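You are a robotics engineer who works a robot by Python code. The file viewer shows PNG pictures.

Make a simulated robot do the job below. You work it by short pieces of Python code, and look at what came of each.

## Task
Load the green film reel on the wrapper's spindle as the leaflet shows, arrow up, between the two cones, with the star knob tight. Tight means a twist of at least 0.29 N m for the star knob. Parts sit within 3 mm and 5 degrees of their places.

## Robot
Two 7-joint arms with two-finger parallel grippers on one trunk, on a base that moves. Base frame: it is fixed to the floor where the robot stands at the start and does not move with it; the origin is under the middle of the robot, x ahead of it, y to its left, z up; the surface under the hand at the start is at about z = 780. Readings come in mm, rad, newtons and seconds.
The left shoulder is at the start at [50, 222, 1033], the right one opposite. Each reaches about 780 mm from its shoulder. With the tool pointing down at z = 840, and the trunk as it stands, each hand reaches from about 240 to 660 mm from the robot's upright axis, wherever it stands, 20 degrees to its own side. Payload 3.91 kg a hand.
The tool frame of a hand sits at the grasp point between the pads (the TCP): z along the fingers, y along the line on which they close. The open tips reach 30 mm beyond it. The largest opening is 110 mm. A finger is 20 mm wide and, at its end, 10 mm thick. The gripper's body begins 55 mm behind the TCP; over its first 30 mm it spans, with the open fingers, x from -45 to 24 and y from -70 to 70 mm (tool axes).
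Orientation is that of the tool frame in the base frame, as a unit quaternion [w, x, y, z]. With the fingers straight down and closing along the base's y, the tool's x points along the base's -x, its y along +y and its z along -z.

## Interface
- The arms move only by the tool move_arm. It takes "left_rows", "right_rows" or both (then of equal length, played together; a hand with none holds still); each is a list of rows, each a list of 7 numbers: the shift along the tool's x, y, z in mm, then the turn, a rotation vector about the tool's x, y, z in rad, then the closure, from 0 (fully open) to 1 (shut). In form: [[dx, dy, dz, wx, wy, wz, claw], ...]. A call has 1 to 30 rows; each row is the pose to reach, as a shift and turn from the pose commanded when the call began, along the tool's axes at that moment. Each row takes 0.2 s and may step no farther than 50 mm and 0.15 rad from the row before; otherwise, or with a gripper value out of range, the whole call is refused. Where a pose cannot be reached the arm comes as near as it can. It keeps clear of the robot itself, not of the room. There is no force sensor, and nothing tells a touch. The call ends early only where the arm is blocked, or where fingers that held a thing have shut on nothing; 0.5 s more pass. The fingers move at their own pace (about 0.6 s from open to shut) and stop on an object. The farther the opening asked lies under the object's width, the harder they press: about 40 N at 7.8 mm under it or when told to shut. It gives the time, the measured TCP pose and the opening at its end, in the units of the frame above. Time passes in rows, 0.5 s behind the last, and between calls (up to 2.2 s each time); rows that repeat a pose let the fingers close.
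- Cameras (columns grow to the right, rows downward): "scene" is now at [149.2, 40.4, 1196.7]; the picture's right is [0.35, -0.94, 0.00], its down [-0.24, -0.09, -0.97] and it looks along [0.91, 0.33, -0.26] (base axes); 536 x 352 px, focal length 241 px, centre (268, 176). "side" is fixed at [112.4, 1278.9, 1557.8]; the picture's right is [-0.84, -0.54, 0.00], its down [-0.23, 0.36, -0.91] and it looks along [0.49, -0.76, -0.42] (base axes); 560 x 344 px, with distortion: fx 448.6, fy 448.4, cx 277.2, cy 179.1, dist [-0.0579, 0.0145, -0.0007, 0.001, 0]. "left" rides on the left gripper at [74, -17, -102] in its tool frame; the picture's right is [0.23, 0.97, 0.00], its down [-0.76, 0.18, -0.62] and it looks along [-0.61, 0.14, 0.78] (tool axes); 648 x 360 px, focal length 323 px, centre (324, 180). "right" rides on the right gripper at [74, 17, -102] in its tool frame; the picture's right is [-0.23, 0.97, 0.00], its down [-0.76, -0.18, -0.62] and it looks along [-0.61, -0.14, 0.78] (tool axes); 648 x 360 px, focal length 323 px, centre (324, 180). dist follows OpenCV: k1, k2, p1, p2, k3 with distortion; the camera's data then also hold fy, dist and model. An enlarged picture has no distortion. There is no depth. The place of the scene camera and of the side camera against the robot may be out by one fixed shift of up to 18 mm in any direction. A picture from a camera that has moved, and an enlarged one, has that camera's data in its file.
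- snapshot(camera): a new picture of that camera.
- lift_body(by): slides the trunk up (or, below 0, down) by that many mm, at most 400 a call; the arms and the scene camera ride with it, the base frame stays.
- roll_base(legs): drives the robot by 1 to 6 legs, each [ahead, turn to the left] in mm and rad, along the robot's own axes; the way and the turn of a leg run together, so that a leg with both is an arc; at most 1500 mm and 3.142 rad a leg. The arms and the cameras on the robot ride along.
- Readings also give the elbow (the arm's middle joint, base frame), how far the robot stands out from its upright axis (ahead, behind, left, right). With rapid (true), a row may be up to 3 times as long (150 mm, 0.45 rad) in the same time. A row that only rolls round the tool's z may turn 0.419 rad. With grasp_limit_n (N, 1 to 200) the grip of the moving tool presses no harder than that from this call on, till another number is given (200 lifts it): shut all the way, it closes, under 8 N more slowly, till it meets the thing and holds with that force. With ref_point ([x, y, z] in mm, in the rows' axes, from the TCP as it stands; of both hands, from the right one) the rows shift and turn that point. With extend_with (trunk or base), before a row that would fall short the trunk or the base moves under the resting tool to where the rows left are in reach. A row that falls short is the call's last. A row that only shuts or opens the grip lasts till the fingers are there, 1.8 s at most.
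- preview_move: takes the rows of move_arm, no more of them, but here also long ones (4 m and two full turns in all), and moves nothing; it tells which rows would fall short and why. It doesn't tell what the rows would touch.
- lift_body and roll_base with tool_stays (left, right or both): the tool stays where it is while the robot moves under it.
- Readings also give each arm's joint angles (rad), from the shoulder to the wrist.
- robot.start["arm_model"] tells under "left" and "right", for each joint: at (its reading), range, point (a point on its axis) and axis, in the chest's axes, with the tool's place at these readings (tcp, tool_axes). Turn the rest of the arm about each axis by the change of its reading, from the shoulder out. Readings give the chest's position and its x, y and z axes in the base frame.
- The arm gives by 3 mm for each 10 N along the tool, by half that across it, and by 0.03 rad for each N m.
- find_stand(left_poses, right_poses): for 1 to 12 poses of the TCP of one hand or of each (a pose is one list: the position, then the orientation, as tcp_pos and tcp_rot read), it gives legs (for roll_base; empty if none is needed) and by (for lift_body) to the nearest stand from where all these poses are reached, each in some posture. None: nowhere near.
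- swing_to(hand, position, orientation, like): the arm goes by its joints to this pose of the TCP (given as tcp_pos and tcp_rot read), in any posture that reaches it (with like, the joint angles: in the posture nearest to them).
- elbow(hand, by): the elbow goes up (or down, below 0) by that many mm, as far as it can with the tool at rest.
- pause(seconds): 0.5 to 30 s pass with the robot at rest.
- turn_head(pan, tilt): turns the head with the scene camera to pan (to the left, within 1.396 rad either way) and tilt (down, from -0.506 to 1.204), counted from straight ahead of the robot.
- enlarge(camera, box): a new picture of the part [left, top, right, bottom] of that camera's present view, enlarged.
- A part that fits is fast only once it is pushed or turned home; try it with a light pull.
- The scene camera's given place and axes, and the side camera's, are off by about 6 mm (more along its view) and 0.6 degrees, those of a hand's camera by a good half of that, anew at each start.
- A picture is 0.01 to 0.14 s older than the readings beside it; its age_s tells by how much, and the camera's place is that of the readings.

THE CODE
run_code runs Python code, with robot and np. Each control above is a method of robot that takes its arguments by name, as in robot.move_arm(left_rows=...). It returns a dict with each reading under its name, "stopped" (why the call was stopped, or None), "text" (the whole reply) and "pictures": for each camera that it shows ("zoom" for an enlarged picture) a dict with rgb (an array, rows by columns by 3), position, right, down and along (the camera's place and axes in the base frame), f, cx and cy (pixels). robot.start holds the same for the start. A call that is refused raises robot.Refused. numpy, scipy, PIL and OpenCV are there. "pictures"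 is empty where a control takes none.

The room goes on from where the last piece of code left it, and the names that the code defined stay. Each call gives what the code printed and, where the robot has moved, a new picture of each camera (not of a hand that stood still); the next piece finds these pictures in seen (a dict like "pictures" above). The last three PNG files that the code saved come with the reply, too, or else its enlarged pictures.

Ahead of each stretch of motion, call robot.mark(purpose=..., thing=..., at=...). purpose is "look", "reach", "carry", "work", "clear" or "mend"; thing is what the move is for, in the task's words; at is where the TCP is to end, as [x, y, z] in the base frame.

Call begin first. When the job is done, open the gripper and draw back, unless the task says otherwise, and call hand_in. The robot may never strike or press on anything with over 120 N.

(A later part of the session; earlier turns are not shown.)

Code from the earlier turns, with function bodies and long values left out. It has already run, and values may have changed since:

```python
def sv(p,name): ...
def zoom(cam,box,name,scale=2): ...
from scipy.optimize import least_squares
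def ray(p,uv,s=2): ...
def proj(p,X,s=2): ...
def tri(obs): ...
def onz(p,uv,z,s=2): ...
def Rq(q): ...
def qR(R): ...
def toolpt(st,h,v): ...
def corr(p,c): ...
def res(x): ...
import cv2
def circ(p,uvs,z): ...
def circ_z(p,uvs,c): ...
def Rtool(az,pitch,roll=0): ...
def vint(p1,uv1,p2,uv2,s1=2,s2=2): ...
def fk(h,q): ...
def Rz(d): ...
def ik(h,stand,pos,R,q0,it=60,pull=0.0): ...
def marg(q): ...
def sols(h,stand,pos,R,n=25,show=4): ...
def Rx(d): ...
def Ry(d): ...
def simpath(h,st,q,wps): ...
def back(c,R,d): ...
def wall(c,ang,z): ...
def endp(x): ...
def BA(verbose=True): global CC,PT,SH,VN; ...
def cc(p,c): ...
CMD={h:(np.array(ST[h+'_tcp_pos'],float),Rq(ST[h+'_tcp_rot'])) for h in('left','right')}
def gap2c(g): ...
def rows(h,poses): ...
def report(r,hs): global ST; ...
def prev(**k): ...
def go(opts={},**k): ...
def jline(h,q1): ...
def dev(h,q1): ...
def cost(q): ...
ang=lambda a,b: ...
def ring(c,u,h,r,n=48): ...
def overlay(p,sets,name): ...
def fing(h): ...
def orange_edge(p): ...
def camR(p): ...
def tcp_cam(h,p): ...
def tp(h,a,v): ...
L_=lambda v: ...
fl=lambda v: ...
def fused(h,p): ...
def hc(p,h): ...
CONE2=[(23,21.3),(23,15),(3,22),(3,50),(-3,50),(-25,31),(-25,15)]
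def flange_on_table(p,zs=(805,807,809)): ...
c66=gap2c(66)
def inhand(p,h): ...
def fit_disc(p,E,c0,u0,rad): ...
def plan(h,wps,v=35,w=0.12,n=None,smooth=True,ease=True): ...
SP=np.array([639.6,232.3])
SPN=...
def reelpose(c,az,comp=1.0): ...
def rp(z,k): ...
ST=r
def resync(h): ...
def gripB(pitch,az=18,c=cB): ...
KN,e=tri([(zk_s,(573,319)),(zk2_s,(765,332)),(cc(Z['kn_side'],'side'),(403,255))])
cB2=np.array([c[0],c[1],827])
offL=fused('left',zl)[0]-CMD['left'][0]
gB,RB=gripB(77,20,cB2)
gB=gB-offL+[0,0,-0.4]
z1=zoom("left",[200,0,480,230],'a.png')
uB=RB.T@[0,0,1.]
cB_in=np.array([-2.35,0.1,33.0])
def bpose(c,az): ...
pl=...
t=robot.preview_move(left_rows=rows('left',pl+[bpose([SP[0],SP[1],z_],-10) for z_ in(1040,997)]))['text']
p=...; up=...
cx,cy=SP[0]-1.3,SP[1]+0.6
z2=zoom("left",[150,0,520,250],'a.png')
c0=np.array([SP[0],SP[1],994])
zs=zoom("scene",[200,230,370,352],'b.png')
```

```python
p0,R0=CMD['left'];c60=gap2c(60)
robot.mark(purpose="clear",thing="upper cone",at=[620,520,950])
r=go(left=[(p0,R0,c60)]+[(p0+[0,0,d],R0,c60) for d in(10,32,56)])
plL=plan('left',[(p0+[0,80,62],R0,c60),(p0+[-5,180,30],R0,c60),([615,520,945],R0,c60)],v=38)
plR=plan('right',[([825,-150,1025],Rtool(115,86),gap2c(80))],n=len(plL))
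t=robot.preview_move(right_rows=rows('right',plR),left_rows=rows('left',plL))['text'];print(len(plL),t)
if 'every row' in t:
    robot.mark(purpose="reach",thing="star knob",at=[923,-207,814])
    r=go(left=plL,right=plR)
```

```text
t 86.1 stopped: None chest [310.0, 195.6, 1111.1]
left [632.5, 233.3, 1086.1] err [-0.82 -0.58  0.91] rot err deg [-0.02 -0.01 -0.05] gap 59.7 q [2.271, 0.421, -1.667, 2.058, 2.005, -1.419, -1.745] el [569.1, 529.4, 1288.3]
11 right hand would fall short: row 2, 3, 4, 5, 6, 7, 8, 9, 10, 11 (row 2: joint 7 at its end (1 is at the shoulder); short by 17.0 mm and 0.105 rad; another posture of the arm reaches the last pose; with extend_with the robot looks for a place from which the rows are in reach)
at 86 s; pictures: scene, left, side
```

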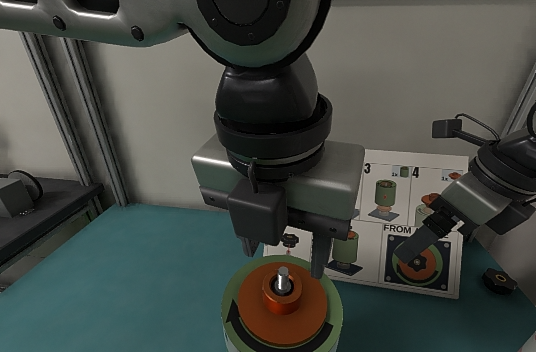

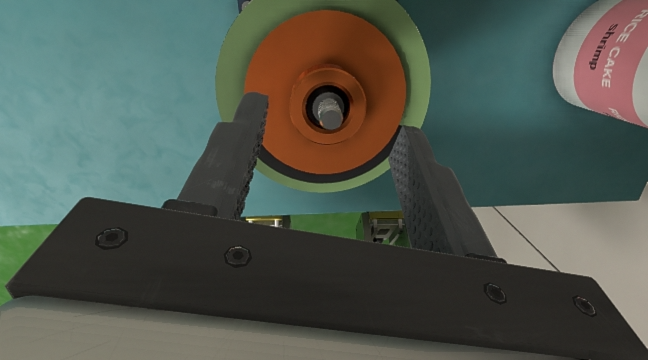

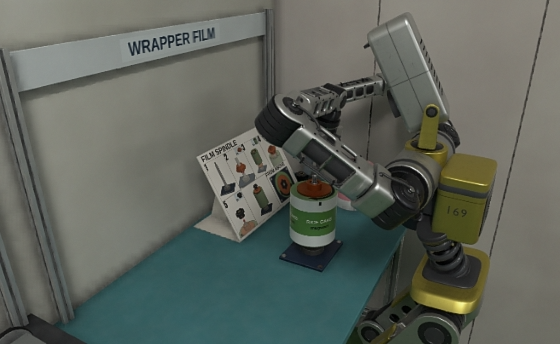

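```python
plR=plan('right',[([825,-140,1025],Rtool(-30,86),gap2c(80))],n=len(plL)+2)
plL=plan('left',[(p0+[0,80,62],R0,c60),(p0+[-5,180,30],R0,c60),([615,520,945],R0,c60)],n=len(plR))
t=robot.preview_move(right_rows=rows('right',plR),left_rows=rows('left',plL))['text'];print(len(plL),t)
st=np.r_[ST['chest position'],1.4]
simpath('right',st,ST['right_joint angles'],[('now',*CMD['right']),('end',plR[-1][0],plR[-1][1])])
# how far out the right elbow could go along this path
for pp,RR_,_ in plR[::3]:
    w=pp-RR_[:,2]*190;sh=np.array([366,-24,1110.]);d=np.linalg.norm(w-sh);a=(d*d+297.5**2-289**2)/(2*d);rad=np.sqrt(297.5**2-a*a);u=(w-sh)/d
    print(round((sh+a*u)[1]-rad*np.sqrt(1-u[1]**2)),(sh+a*u).round())
```

```text
13 every row is in reach
now      [ 1.58  0.89 -1.29  1.89  1.59 -1.5  -2.92] m 0.08 e 0 el [ 573. -240. 1119.] wr [ 731.  -12. 1198.]
end      [ 1.71  0.94 -1.43  1.41  1.55 -1.79 -2.13] m 0.17 e 0 el [ 560. -250. 1140.] wr [ 813. -133. 1215.]
-244 [ 556.  -20. 1156.]
-251 [ 562.  -33. 1158.]
-254 [ 572.  -49. 1161.]
-253 [ 585.  -66. 1163.]
-249 [ 595.  -80. 1163.]
at 86 s; pictures: scene, side
```

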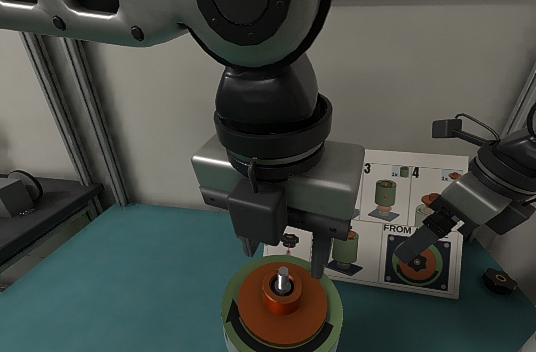

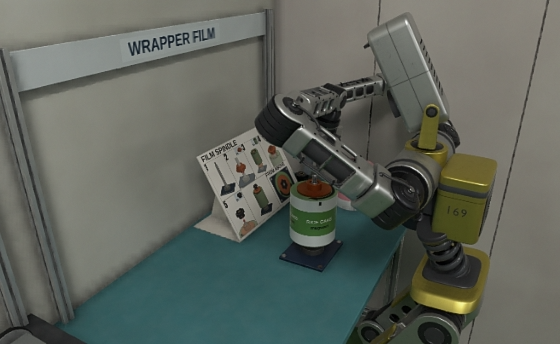

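```python
plR=plan('right',[([835,-125,1020],Rtool(-30,86),gap2c(80))],n=len(plL))
robot.mark(purpose="reach",thing="star knob",at=[923,-207,814])
r=go(left=plL,right=plR)
if not r['stopped']:
    r=robot.roll_base(legs=[[0,0.155]]);print(r['text']);ST=r
    for h in('left','right'): resync(h)
    RK=Rtool(-46.5,90);gK=np.array([KN[0],KN[1],814.])
    prev(right=[(gK+[-15,5,90],RK,gap2c(75)),(gK+[0,0,40],RK,gap2c(72)),(gK,RK,gap2c(72))])
```

```text
t 89.0 stopped: None chest [310.3, 198.2, 1111.3]
left [614.6, 521.9, 943.7] err [-0.4  1.9 -1.3] rot err deg [-0.01 -0.01 -0.16] gap 59.7 q [2.004, 1.611, -1.913, 2.417, 1.501, -1.459, -2.531] el [356.3, 717.8, 1107.6]
right [834.7, -126.4, 1020.9] err [-0.3 -1.4  0.9] rot err deg [-0.06  0.22  0.2 ] gap 79.8 q [2.157, 0.819, -2.176, 1.372, 1.923, -1.471, -2.176] el [556.7, -226.0, 1221.0]
clock: 92.2
left_tcp_pos: [577.1, 553.1, 945.6]
left_tcp_rot: [0.004, 0.993, -0.033, 0.112]
left_finger_gap: 59.7
left_joint angles: [2.005, 1.609, -1.913, 2.417, 1.501, -1.461, -2.527]
left_elbow: [301.7, 721.1, 1107.6]
right_tcp_pos: [865.8, -66.0, 1020.8]
right_tcp_rot: [0.008, 0.979, -0.202, 0.034]
right_finger_gap: 79.8
right_joint angles: [2.159, 0.82, -2.176, 1.374, 1.923, -1.47, -2.176]
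right_elbow: [600.6, -193.8, 1223.1]
trunk travel left (down, up): [-353.0, 129.0]
robot x, y, heading: [310.0, 194.5, 0.139]
stands out: [589.0, 293.0, 583.0, 499.0]
chest position: [310.4, 198.2, 1111.3]
chest axes: [[0.991, 0.134, 0.0], [-0.134, 0.991, 0.0], [0.0, 0.0, 1.0]]
head pan, tilt: [0.202, 0.499]
stopped in leg 1: the robot was blocked (the scanner: something stands in the base's way); the commanded pose is now the measured one
left [578.38 552.64 945.07] [577.1, 553.1, 945.6]
right [ 867.18  -66.12 1018.39] [865.8, -66.0, 1020.8]
every row is in reach
at 92 s; pictures: scene, right, left, side
```

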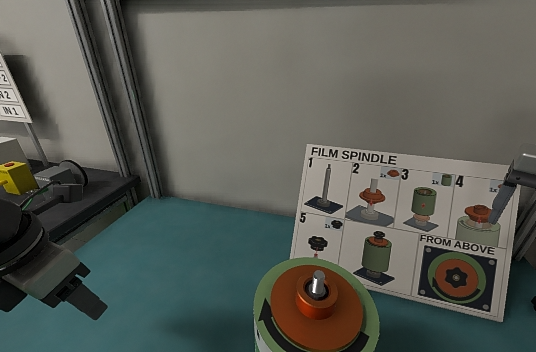

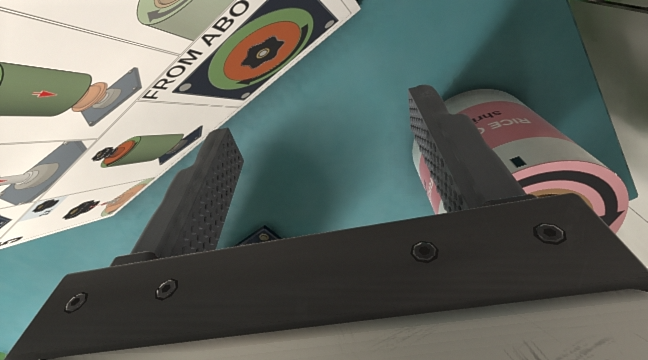

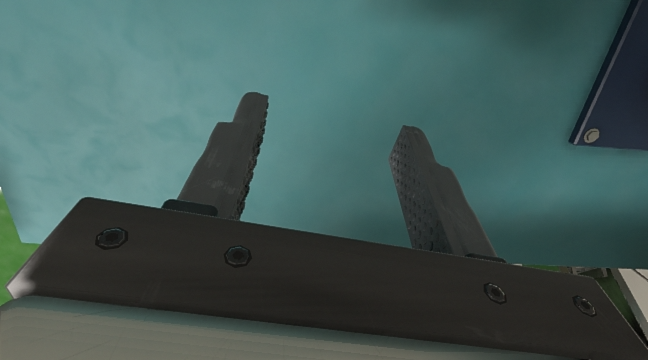

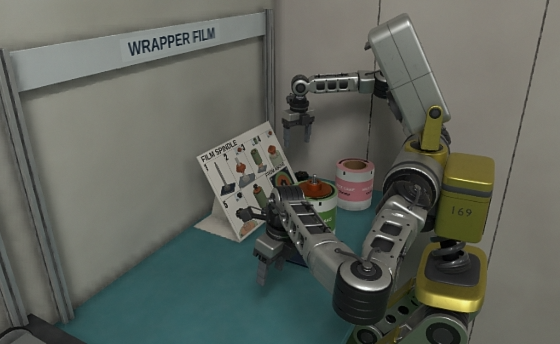

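```python
ref_s=zoom("scene",[275,255,365,325],'b.png');ref_d=zoom("side",[290,160,340,200],'c.png')
c72=gap2c(72)
r=go(right=plan('right',[([895,-197,965],Rtool(-42,89),gap2c(75)),(gK+[-4,0,80],RK,c72),(gK+[0,0,42],RK,c72)],v=36))
zr=zoom("right",[200,0,450,180],'a.png');print(tcp_cam('right',zr)[0]-CMD['right'][0]);p=hc(zr,'right')
def star(c,ph,h=0,R=np.eye(3),n=72,r0=25.4,a=2.7):
    t=np.linspace(0,2*np.pi,n,endpoint=False);rr=r0+a*np.cos(6*(t-np.radians(ph)))
    return np.array(c)+np.stack([rr*np.cos(t),rr*np.sin(t),np.full(n,h)],1)@R.T
overlay(p,[star(KN,13.5,-1),ring(KN,up,0,8.5,24),fing('right')],'a.png')
offR=fused('right',zr)[0]-CMD['right'][0];print(offR)
```

```text
t 94.4 stopped: None chest [310.4, 198.2, 1111.8]
right [922.5, -207.1, 856.4] err [-0.35 -0.1   0.4 ] rot err deg [-0.06  0.15 -0.02] gap 71.0 q [1.6, 0.744, -2.063, 0.611, 1.977, -1.328, -2.382] el [642.6, -172.5, 1106.0]
[ 0.27  1.25 -0.55]
[-0.03  0.38 -0.05]
at 94 s; pictures: scene, right, side, b.png, c.png, a.png
```

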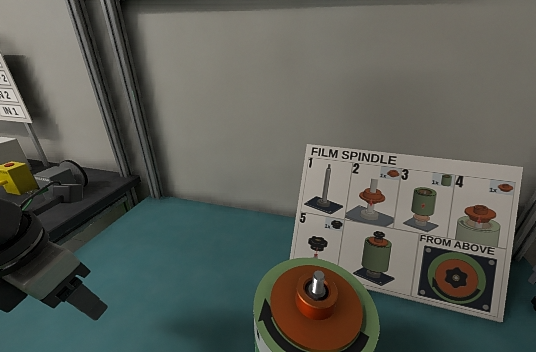

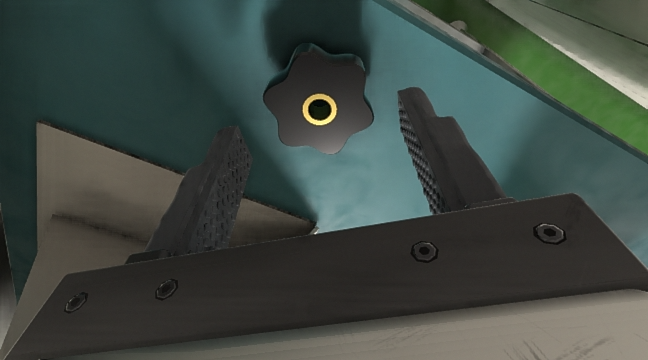

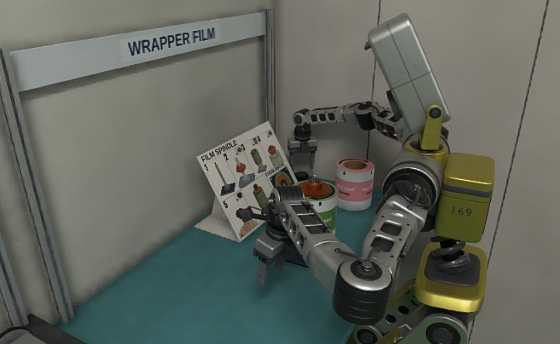

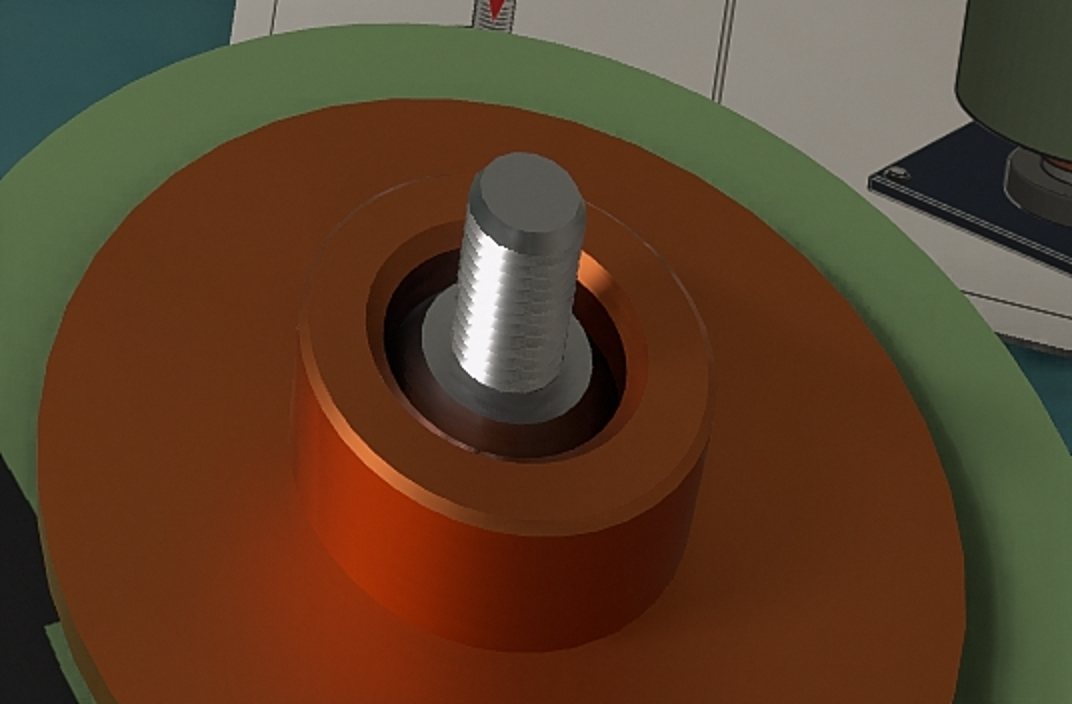

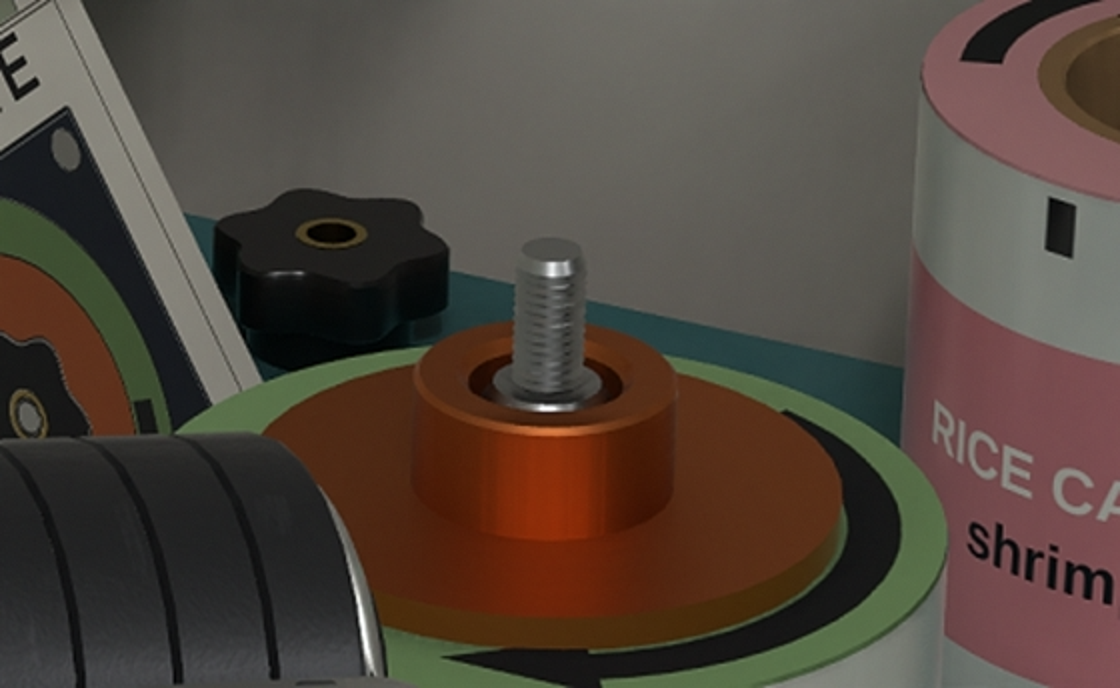

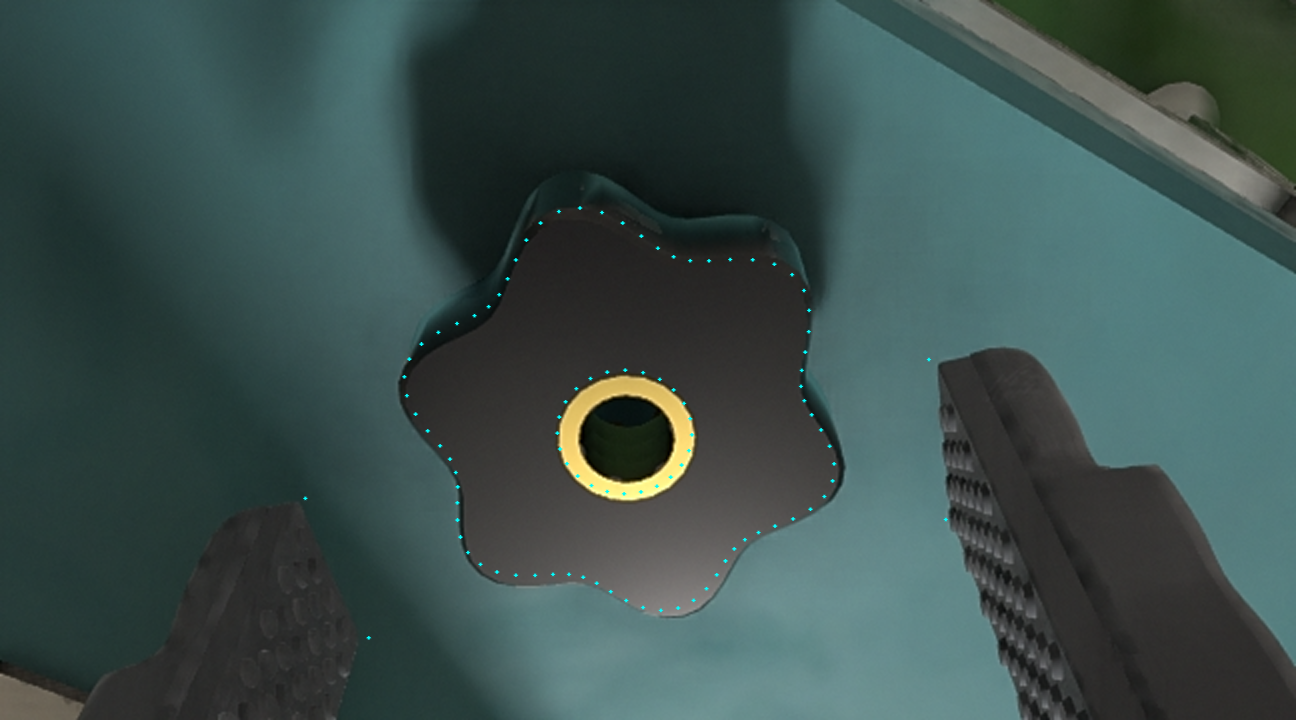

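```python
def brass(p):
    im=cv2.resize(p['rgb'],None,fx=2,fy=2,interpolation=cv2.INTER_CUBIC).astype(int)
    y=(im[...,0]+im[...,1])/2-im[...,2];y=y*((im[...,1]>0.66*im[...,0])&(im[...,0]>im[...,1]))
    m=(y>0.5*np.percentile(y[y>12],80)).astype(np.uint8);m=cv2.morphologyEx(m,cv2.MORPH_OPEN,np.ones((5,5)))
    cs,_=cv2.findContours(m,cv2.RETR_EXTERNAL,cv2.CHAIN_APPROX_NONE);return max(cs,key=cv2.contourArea)[:,0,:]+0.5
E=brass(zr)[::4]
for zz in(807,808,809): print(zz,circ(p,E,zz))
kc=circ(p,E,808)[0]
gK=np.array([kc[0],kc[1],814.])-offR
r=go(right=[(gK+[0,0,d],RK,c72) for d in(30,11,0)]+[(gK,RK,1.0)])
z1=zoom("right",[200,40,450,220],'a.png');print('in hand',circ(inhand(z1,'right'),brass(z1)[::4],6))
robot.mark(purpose="carry",thing="star knob, onto the spindle's thread",at=[640,232,1060])
r=go(right=[(gK+[0,0,5],RK,1),(gK+[-1,0,16],RK,1)])
z2=zoom("right",[200,40,450,220],'b.png');print('in hand',circ(inhand(z2,'right'),brass(z2)[::4],6))
```

```text
807 (array([ 922.25, -206.3 ,    8.45]), np.float64(0.33501105360546823))
808 (array([ 922.49, -206.73,    8.4 ]), np.float64(0.33278760343097247))
809 (array([ 922.73, -207.17,    8.34]), np.float64(0.33056415325972033))
t 96.3 stopped: None chest [310.4, 198.2, 1111.8]
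right [921.5, -206.3, 814.4] err [-1.02  0.82  0.35] rot err deg [-0.11  0.05 -0.02] gap 54.6 q [1.489, 0.707, -2.021, 0.531, 1.983, -1.271, -2.421] el [647.0, -163.2, 1083.8]
in hand (array([0.82, 0.63, 4.91]), np.float64(2.7562970457126794))
t 97.2 stopped: None chest [310.4, 198.1, 1111.4]
right [922.3, -207.0, 830.8] err [0.78 0.12 0.75] rot err deg [-0.11  0.05 -0.02] gap 54.6 q [1.559, 0.723, -2.119, 0.581, 2.044, -1.271, -2.405] el [647.3, -167.0, 1099.2]
in hand (array([0.82, 0.74, 4.97]), np.float64(2.703835479784971))
at 97 s; pictures: scene, right, side, a.png, b.png
```

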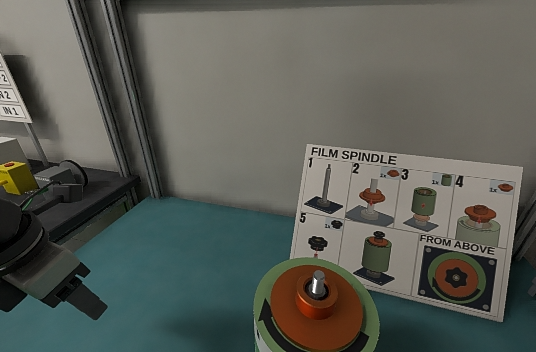

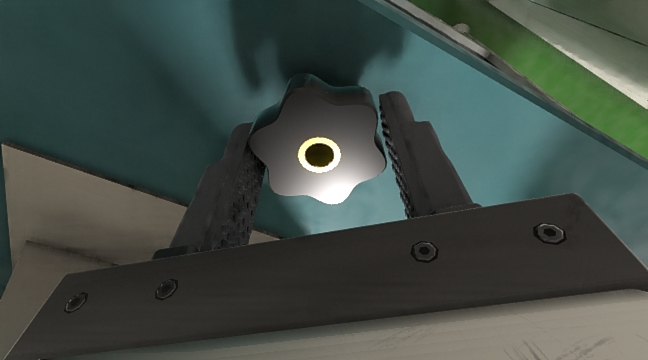

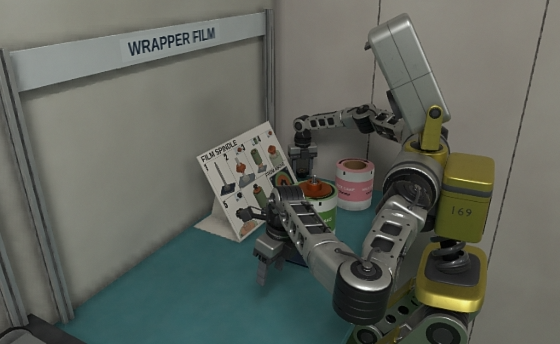

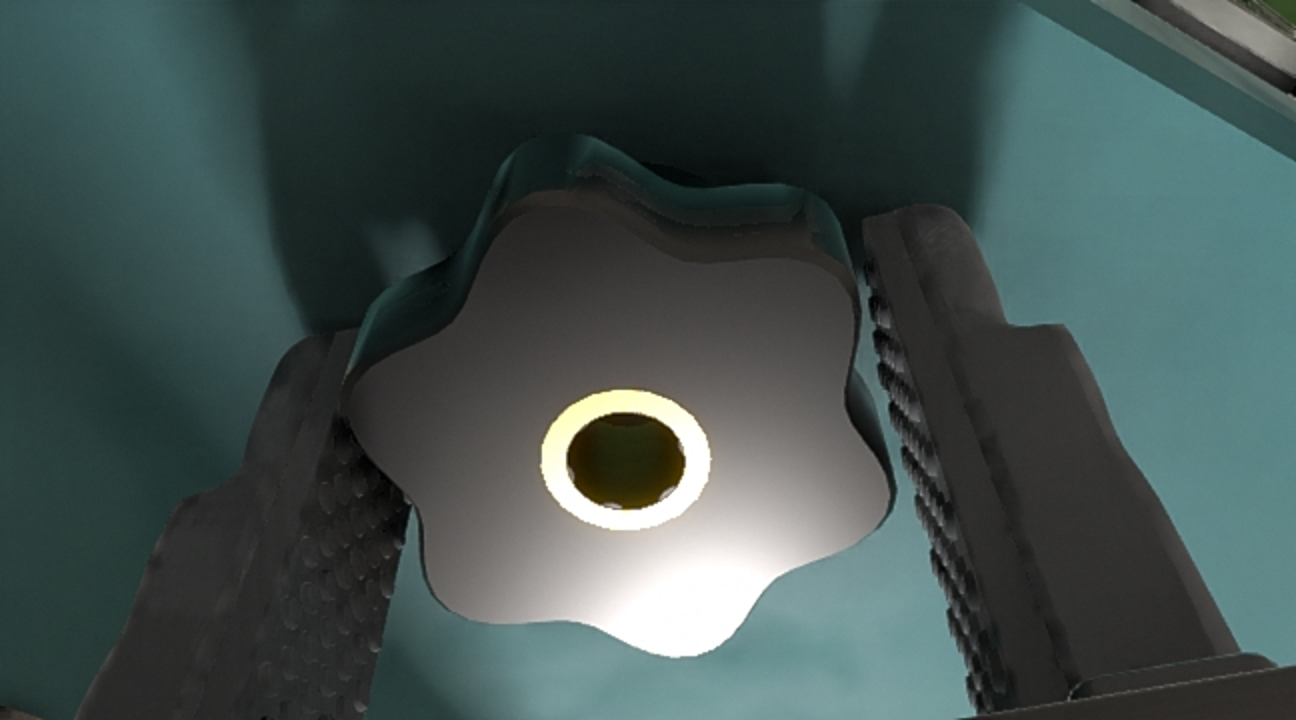

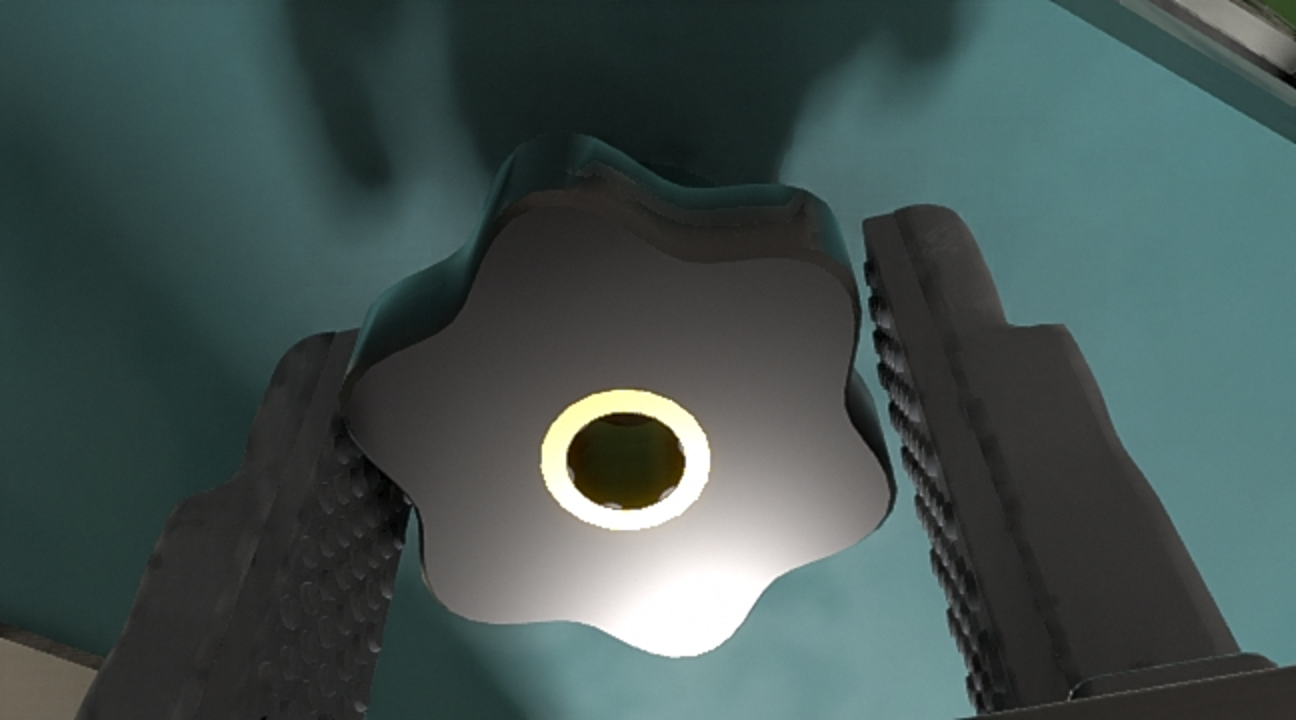

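```python
kin=circ(inhand(z2,'right'),[(541,459),(626,390),(711,460),(626,530)],6.3)[0];print(kin)
k_in=np.array([kin[0],kin[1],0])
def kpose(c,az,cl=1):
    R=Rtool(az,90);return (np.array(c,float)-R@k_in,R,cl)
st=np.r_[ST['chest position'],7.7]
simpath('right',st,ST['right_joint angles'],[('now',*CMD['right']),('a',*kpose([890,-195,930],-44)[:2]),('b',*kpose([770,0,1070],15)[:2]),('c',*kpose([SP[0],SP[1],1083],85)[:2])])
pl=plan('right',[kpose([895,-198,920],-44),kpose([770,0,1060],15),kpose([680,160,1100],62),kpose([645,222,1098],80),kpose([SP[0],SP[1],1081],85)],v=33)
t=robot.preview_move(right_rows=rows('right',pl))['text'];print(len(pl),t)
if 'every row' in t:
    r=go(right=pl);print(r['text'])
    z2=zoom("right",[150,0,500,230],'a.png');print(tcp_cam('right',z2)[0]-CMD['right'][0])
    c0=np.array([SP[0],SP[1],994]);k0=np.array([SP[0],SP[1],1081-6.3])
    KS=lambda k0,az:[star(k0,az,-1),ring(k0,up,0,8.5,24),ring(k0,up,-28,20,32)]
    overlay(hc(z2,'right'),KS(k0,85)[:2]+[ring(c0,up,h,r_) for h,r_ in CONE2[:4]]+[ring(c0,up,-3,68)],'a.png')
    zs=zoom("scene",[265,215,375,325],'b.png');overlay(cc(zs,'scene'),KS(k0,85)+[ring(c0,up,h,r_) for h,r_ in CONE2[:2]],'b.png')
    zd=zoom("side",[285,150,345,200],'c.png');overlay(cc(zd,'side'),KS(k0,85)[1:]+[ring(c0,up,h,r_) for h,r_ in CONE2[:1]],'c.png')
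```

```text
[0.25 0.51 8.57]
now      [ 1.26  0.74 -1.15  0.58  1.27 -1.49 -2.39] m 0.51 e 0 el [ 637. -170. 1048.] wr [ 921. -207. 1020.]
a        [ 1.41  0.96 -1.24  1.01  1.39 -1.69 -2.21] m 0.32 e 0 el [ 604. -221. 1089.] wr [ 890. -194. 1120.]
b        [ 1.81  0.93 -1.39  1.74  1.78 -1.91 -2.41] m 0.10 e 0 el [ 606. -215. 1161.] wr [ 770.    0. 1260.]
c        [ 1.85  0.29 -1.31  1.84  1.93 -1.82 -2.86] m 0.11 e 0 el [ 674.  -44. 1196.] wr [ 639.  232. 1273.]
24 every row is in reach
t 102.5 stopped: None chest [310.2, 197.9, 1109.6]
right [640.9, 231.8, 1082.5] err [ 1.83 -0.29  1.5 ] rot err deg [ 0.25  0.23 -0.11] gap 54.6 q [2.119, 0.314, -1.597, 1.826, 2.114, -1.578, -2.983] el [643.4, -56.2, 1256.9]
clock: 102.5
left_tcp_pos: [577.1, 552.9, 945.7]
left_tcp_rot: [0.004, 0.993, -0.033, 0.112]
left_finger_gap: 59.7
left_joint angles: [2.007, 1.609, -1.911, 2.417, 1.503, -1.463, -2.527]
left_elbow: [298.5, 720.0, 1108.1]
right_tcp_pos: [640.9, 231.8, 1082.5]
right_tcp_rot: [-0.003, 0.738, 0.675, 0.0]
right_finger_gap: 54.6
right_joint angles: [2.119, 0.314, -1.597, 1.826, 2.114, -1.578, -2.983]
right_elbow: [643.4, -56.2, 1256.9]
right joints allow a turn about the tool's z of: [6.283, -0.175]
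trunk travel left (down, up): [-353.0, 129.0]
robot x, y, heading: [310.0, 194.5, 0.139]
stands out: [392.0, 293.0, 583.0, 345.0]
chest position: [310.2, 197.9, 1109.6]
chest axes: [[0.991, 0.134, 0.0001], [-0.134, 0.991, 0.0001], [-0.0001, -0.0001, 1.0]]
head pan, tilt: [0.202, 0.499]
[1.66 2.23 1.52]
at 102 s; pictures: scene, right, side, a.png, b.png, c.png
```

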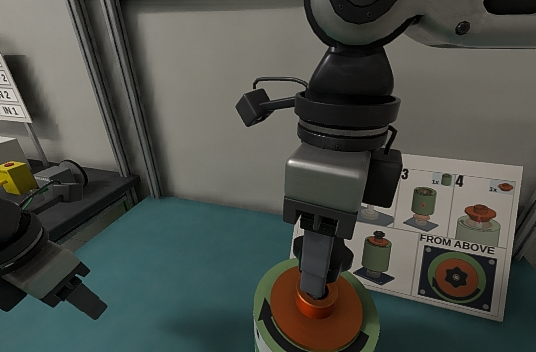

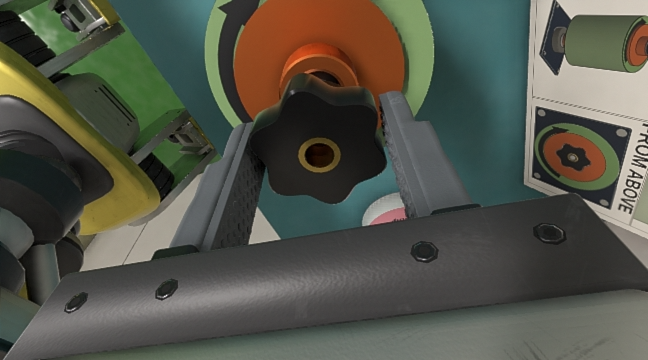

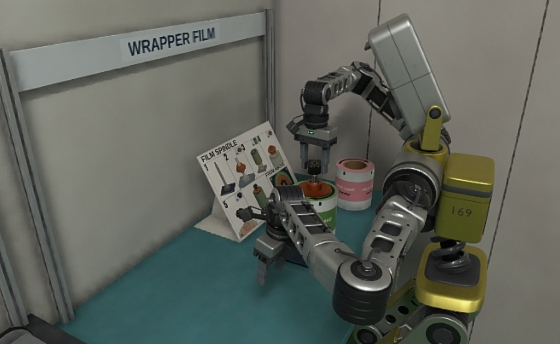

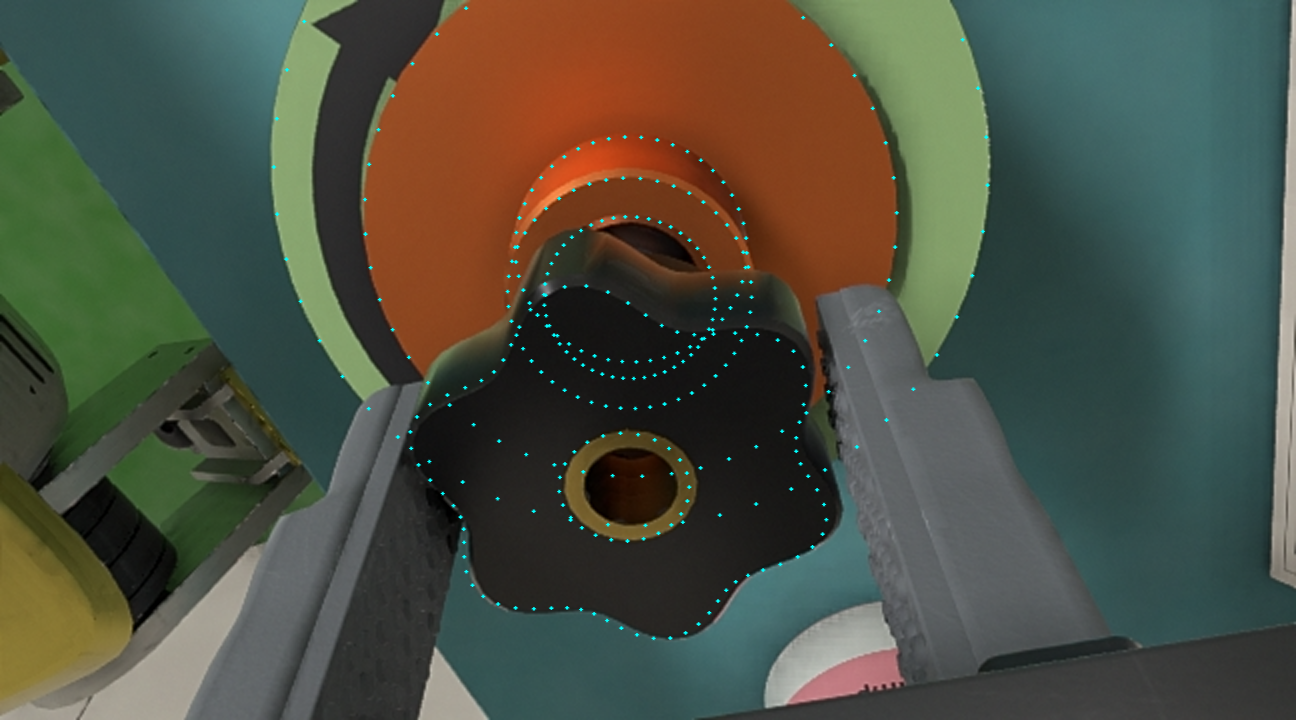

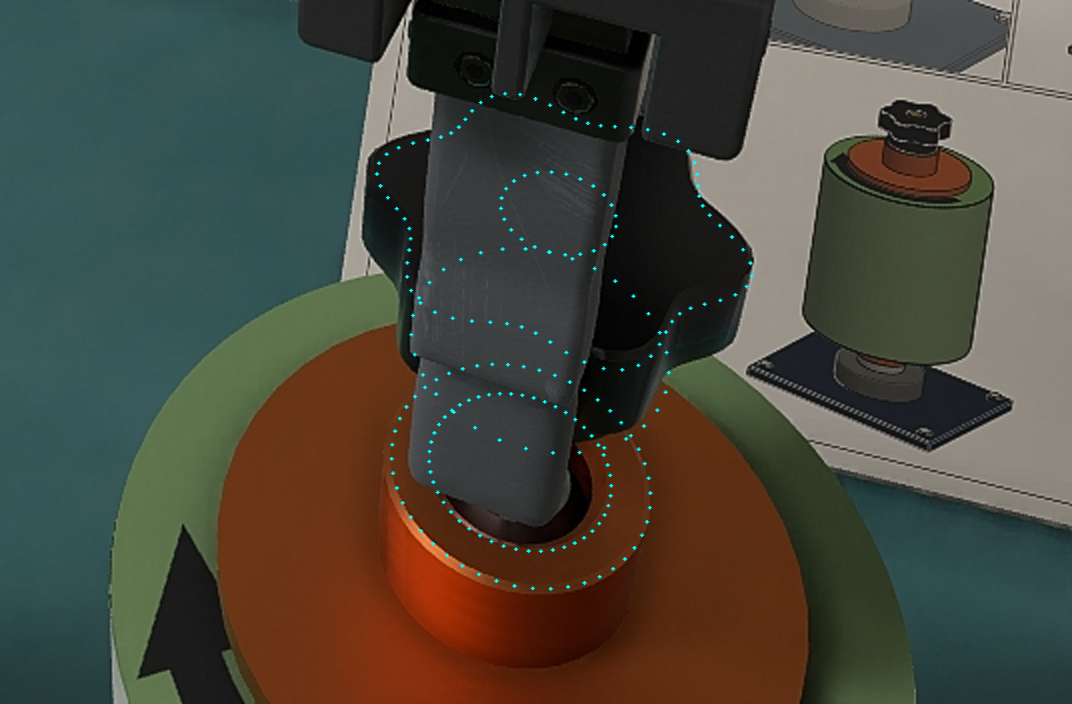

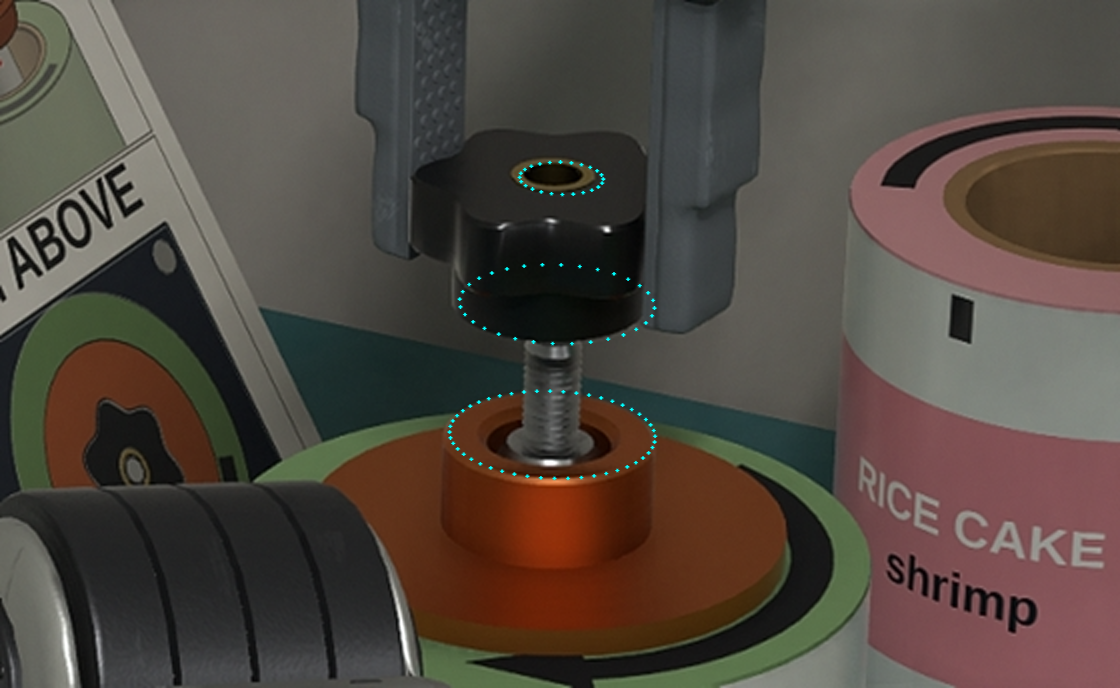

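```python
tip=np.array([SP[0],SP[1],1039.3])
print(proj(cc(ref_s,'scene'),tip),(527,192),proj(cc(ref_d,'side'),tip),(552,249))
KX=np.array([SP[0]-0.8,SP[1]-0.5])
r=go(right=[kpose([KX[0],KX[1],z_],85) for z_ in(1077,1072,1067)])
def look(az,z):
    z2=zoom("right",[150,0,500,230],'a.png');print('cam-based err',tcp_cam('right',z2)[0]-CMD['right'][0])
    zd=zoom("side",[290,155,340,200],'c.png');return z2,zd
z2,zd=look(85,1067)
```

```text
[532.41 192.41] (527, 192) [554.87 248.82] (552, 249)
t 103.5 stopped: None chest [310.3, 198.0, 1109.8]
right [640.1, 231.6, 1068.9] err [1.83 0.01 1.9 ] rot err deg [ 0.18  0.32 -0.11] gap 54.6 q [2.108, 0.319, -1.627, 1.859, 2.096, -1.539, -2.972] el [646.3, -58.5, 1255.8]
cam-based err [1.56 0.87 0.51]
at 104 s; pictures: scene, right, side, a.png, c.png
```

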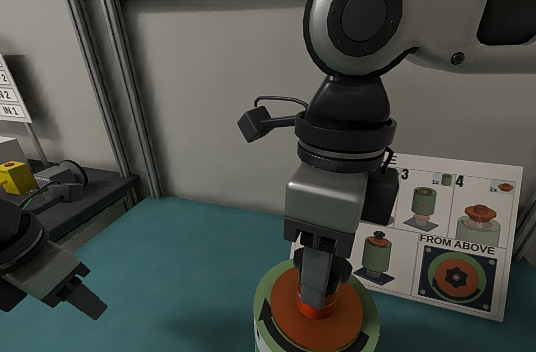

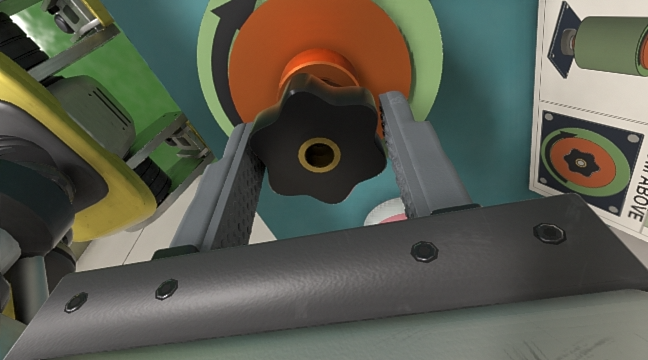

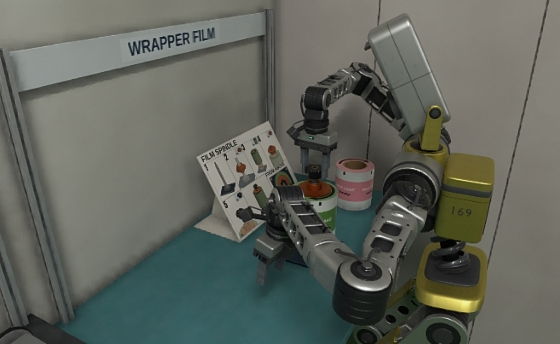

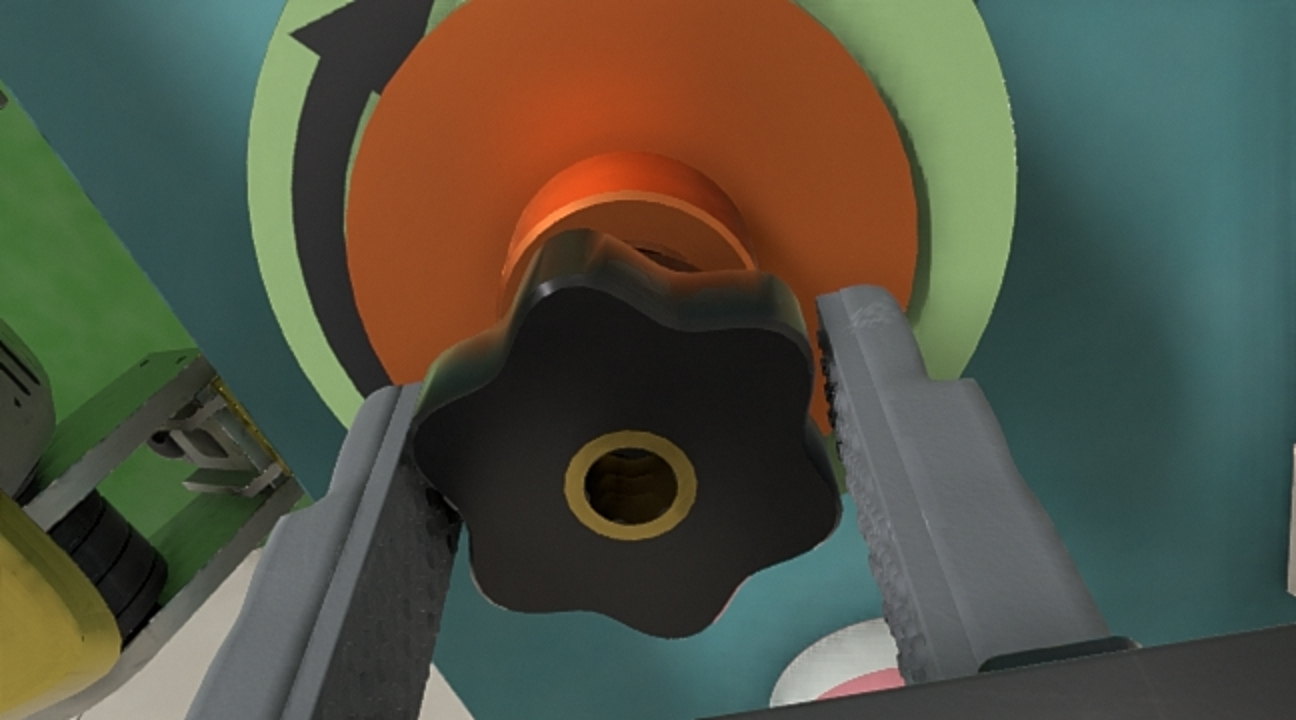

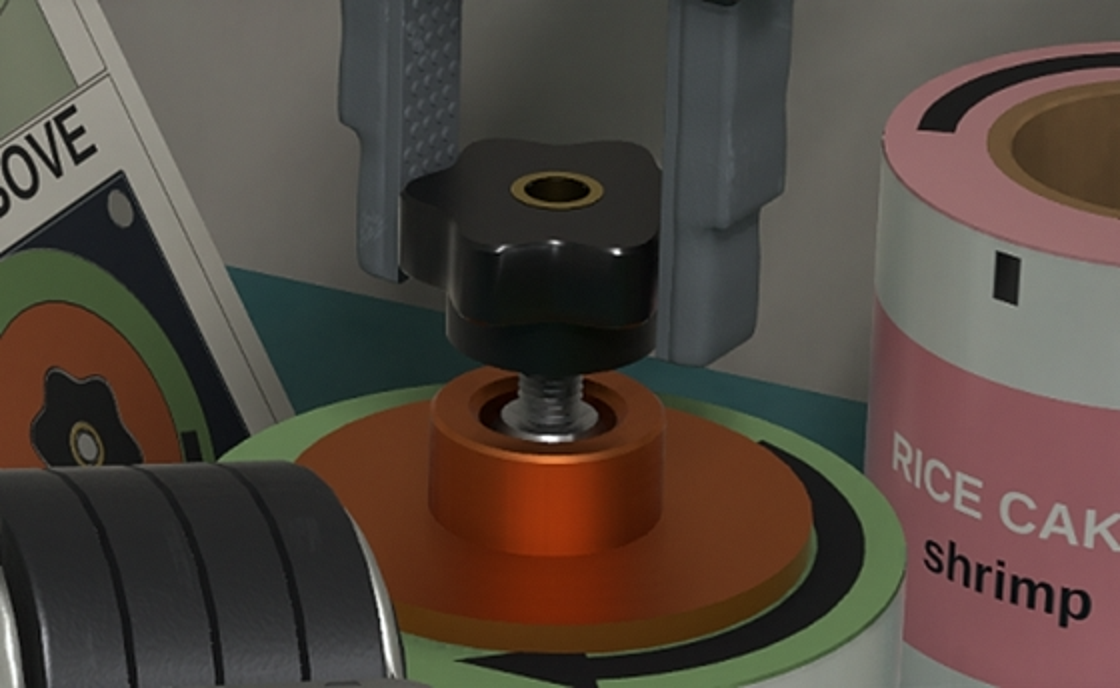

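```python
def kz(zd,uv):
    p=cc(zd,'side');s=least_squares(lambda z:proj(p,[SP[0],SP[1],z[0]])[1]-uv[1],[1050.]);z=s.x[0]
    return round(z,2),round((uv[0]+2.9-proj(p,[SP[0],SP[1],z])[0])/5.3,2)
def kz_auto(zd):
    im=cv2.resize(zd['rgb'],None,fx=2,fy=2,interpolation=cv2.INTER_CUBIC).astype(float)
    y=np.minimum(im[...,0],im[...,1]*1.15)-im[...,2]-1.5*np.maximum(0,im[...,0]-1.45*im[...,1])
    m=np.zeros(y.shape,np.uint8);m[150:330,495:615]=y[150:330,495:615]>18
    n,lab,stt,cen=cv2.connectedComponentsWithStats(cv2.morphologyEx(m,cv2.MORPH_CLOSE,np.ones((7,7))));k=1+np.argmax(stt[1:,4])
    pts=np.argwhere(lab==k)[:,::-1].astype(np.int32);hull=cv2.convexHull(pts);M=cv2.moments(hull);uv=(M['m10']/M['m00']+.5,M['m01']/M['m00']+.5)
    return kz(zd,uv),np.round(uv,1),stt[k,2:4]
print(kz_auto(zd))
r=go(right=[kpose([KX[0],KX[1],z_],85) for z_ in(1063,1059,1056)])
z2,zd=look(85,1056);print(kz_auto(zd))
```

```text
((np.float64(1060.92), np.float64(0.14)), array([557.2, 190.2]), array([94, 39], dtype=int32))
t 104.3 stopped: None chest [309.9, 198.2, 1110.0]
right [638.1, 231.3, 1061.1] err [-0.17 -0.29  5.1 ] rot err deg [ 0.25  0.07 -0.11] gap 54.6 q [2.091, 0.319, -1.634, 1.874, 2.075, -1.524, -2.964] el [647.7, -56.2, 1254.4]
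cam-based err [0.11 0.49 4.58]
((np.float64(1052.26), np.float64(0.18)), array([555.9, 233.2]), array([94, 40], dtype=int32))
at 104 s; pictures: scene, right, side, a.png, c.png
```

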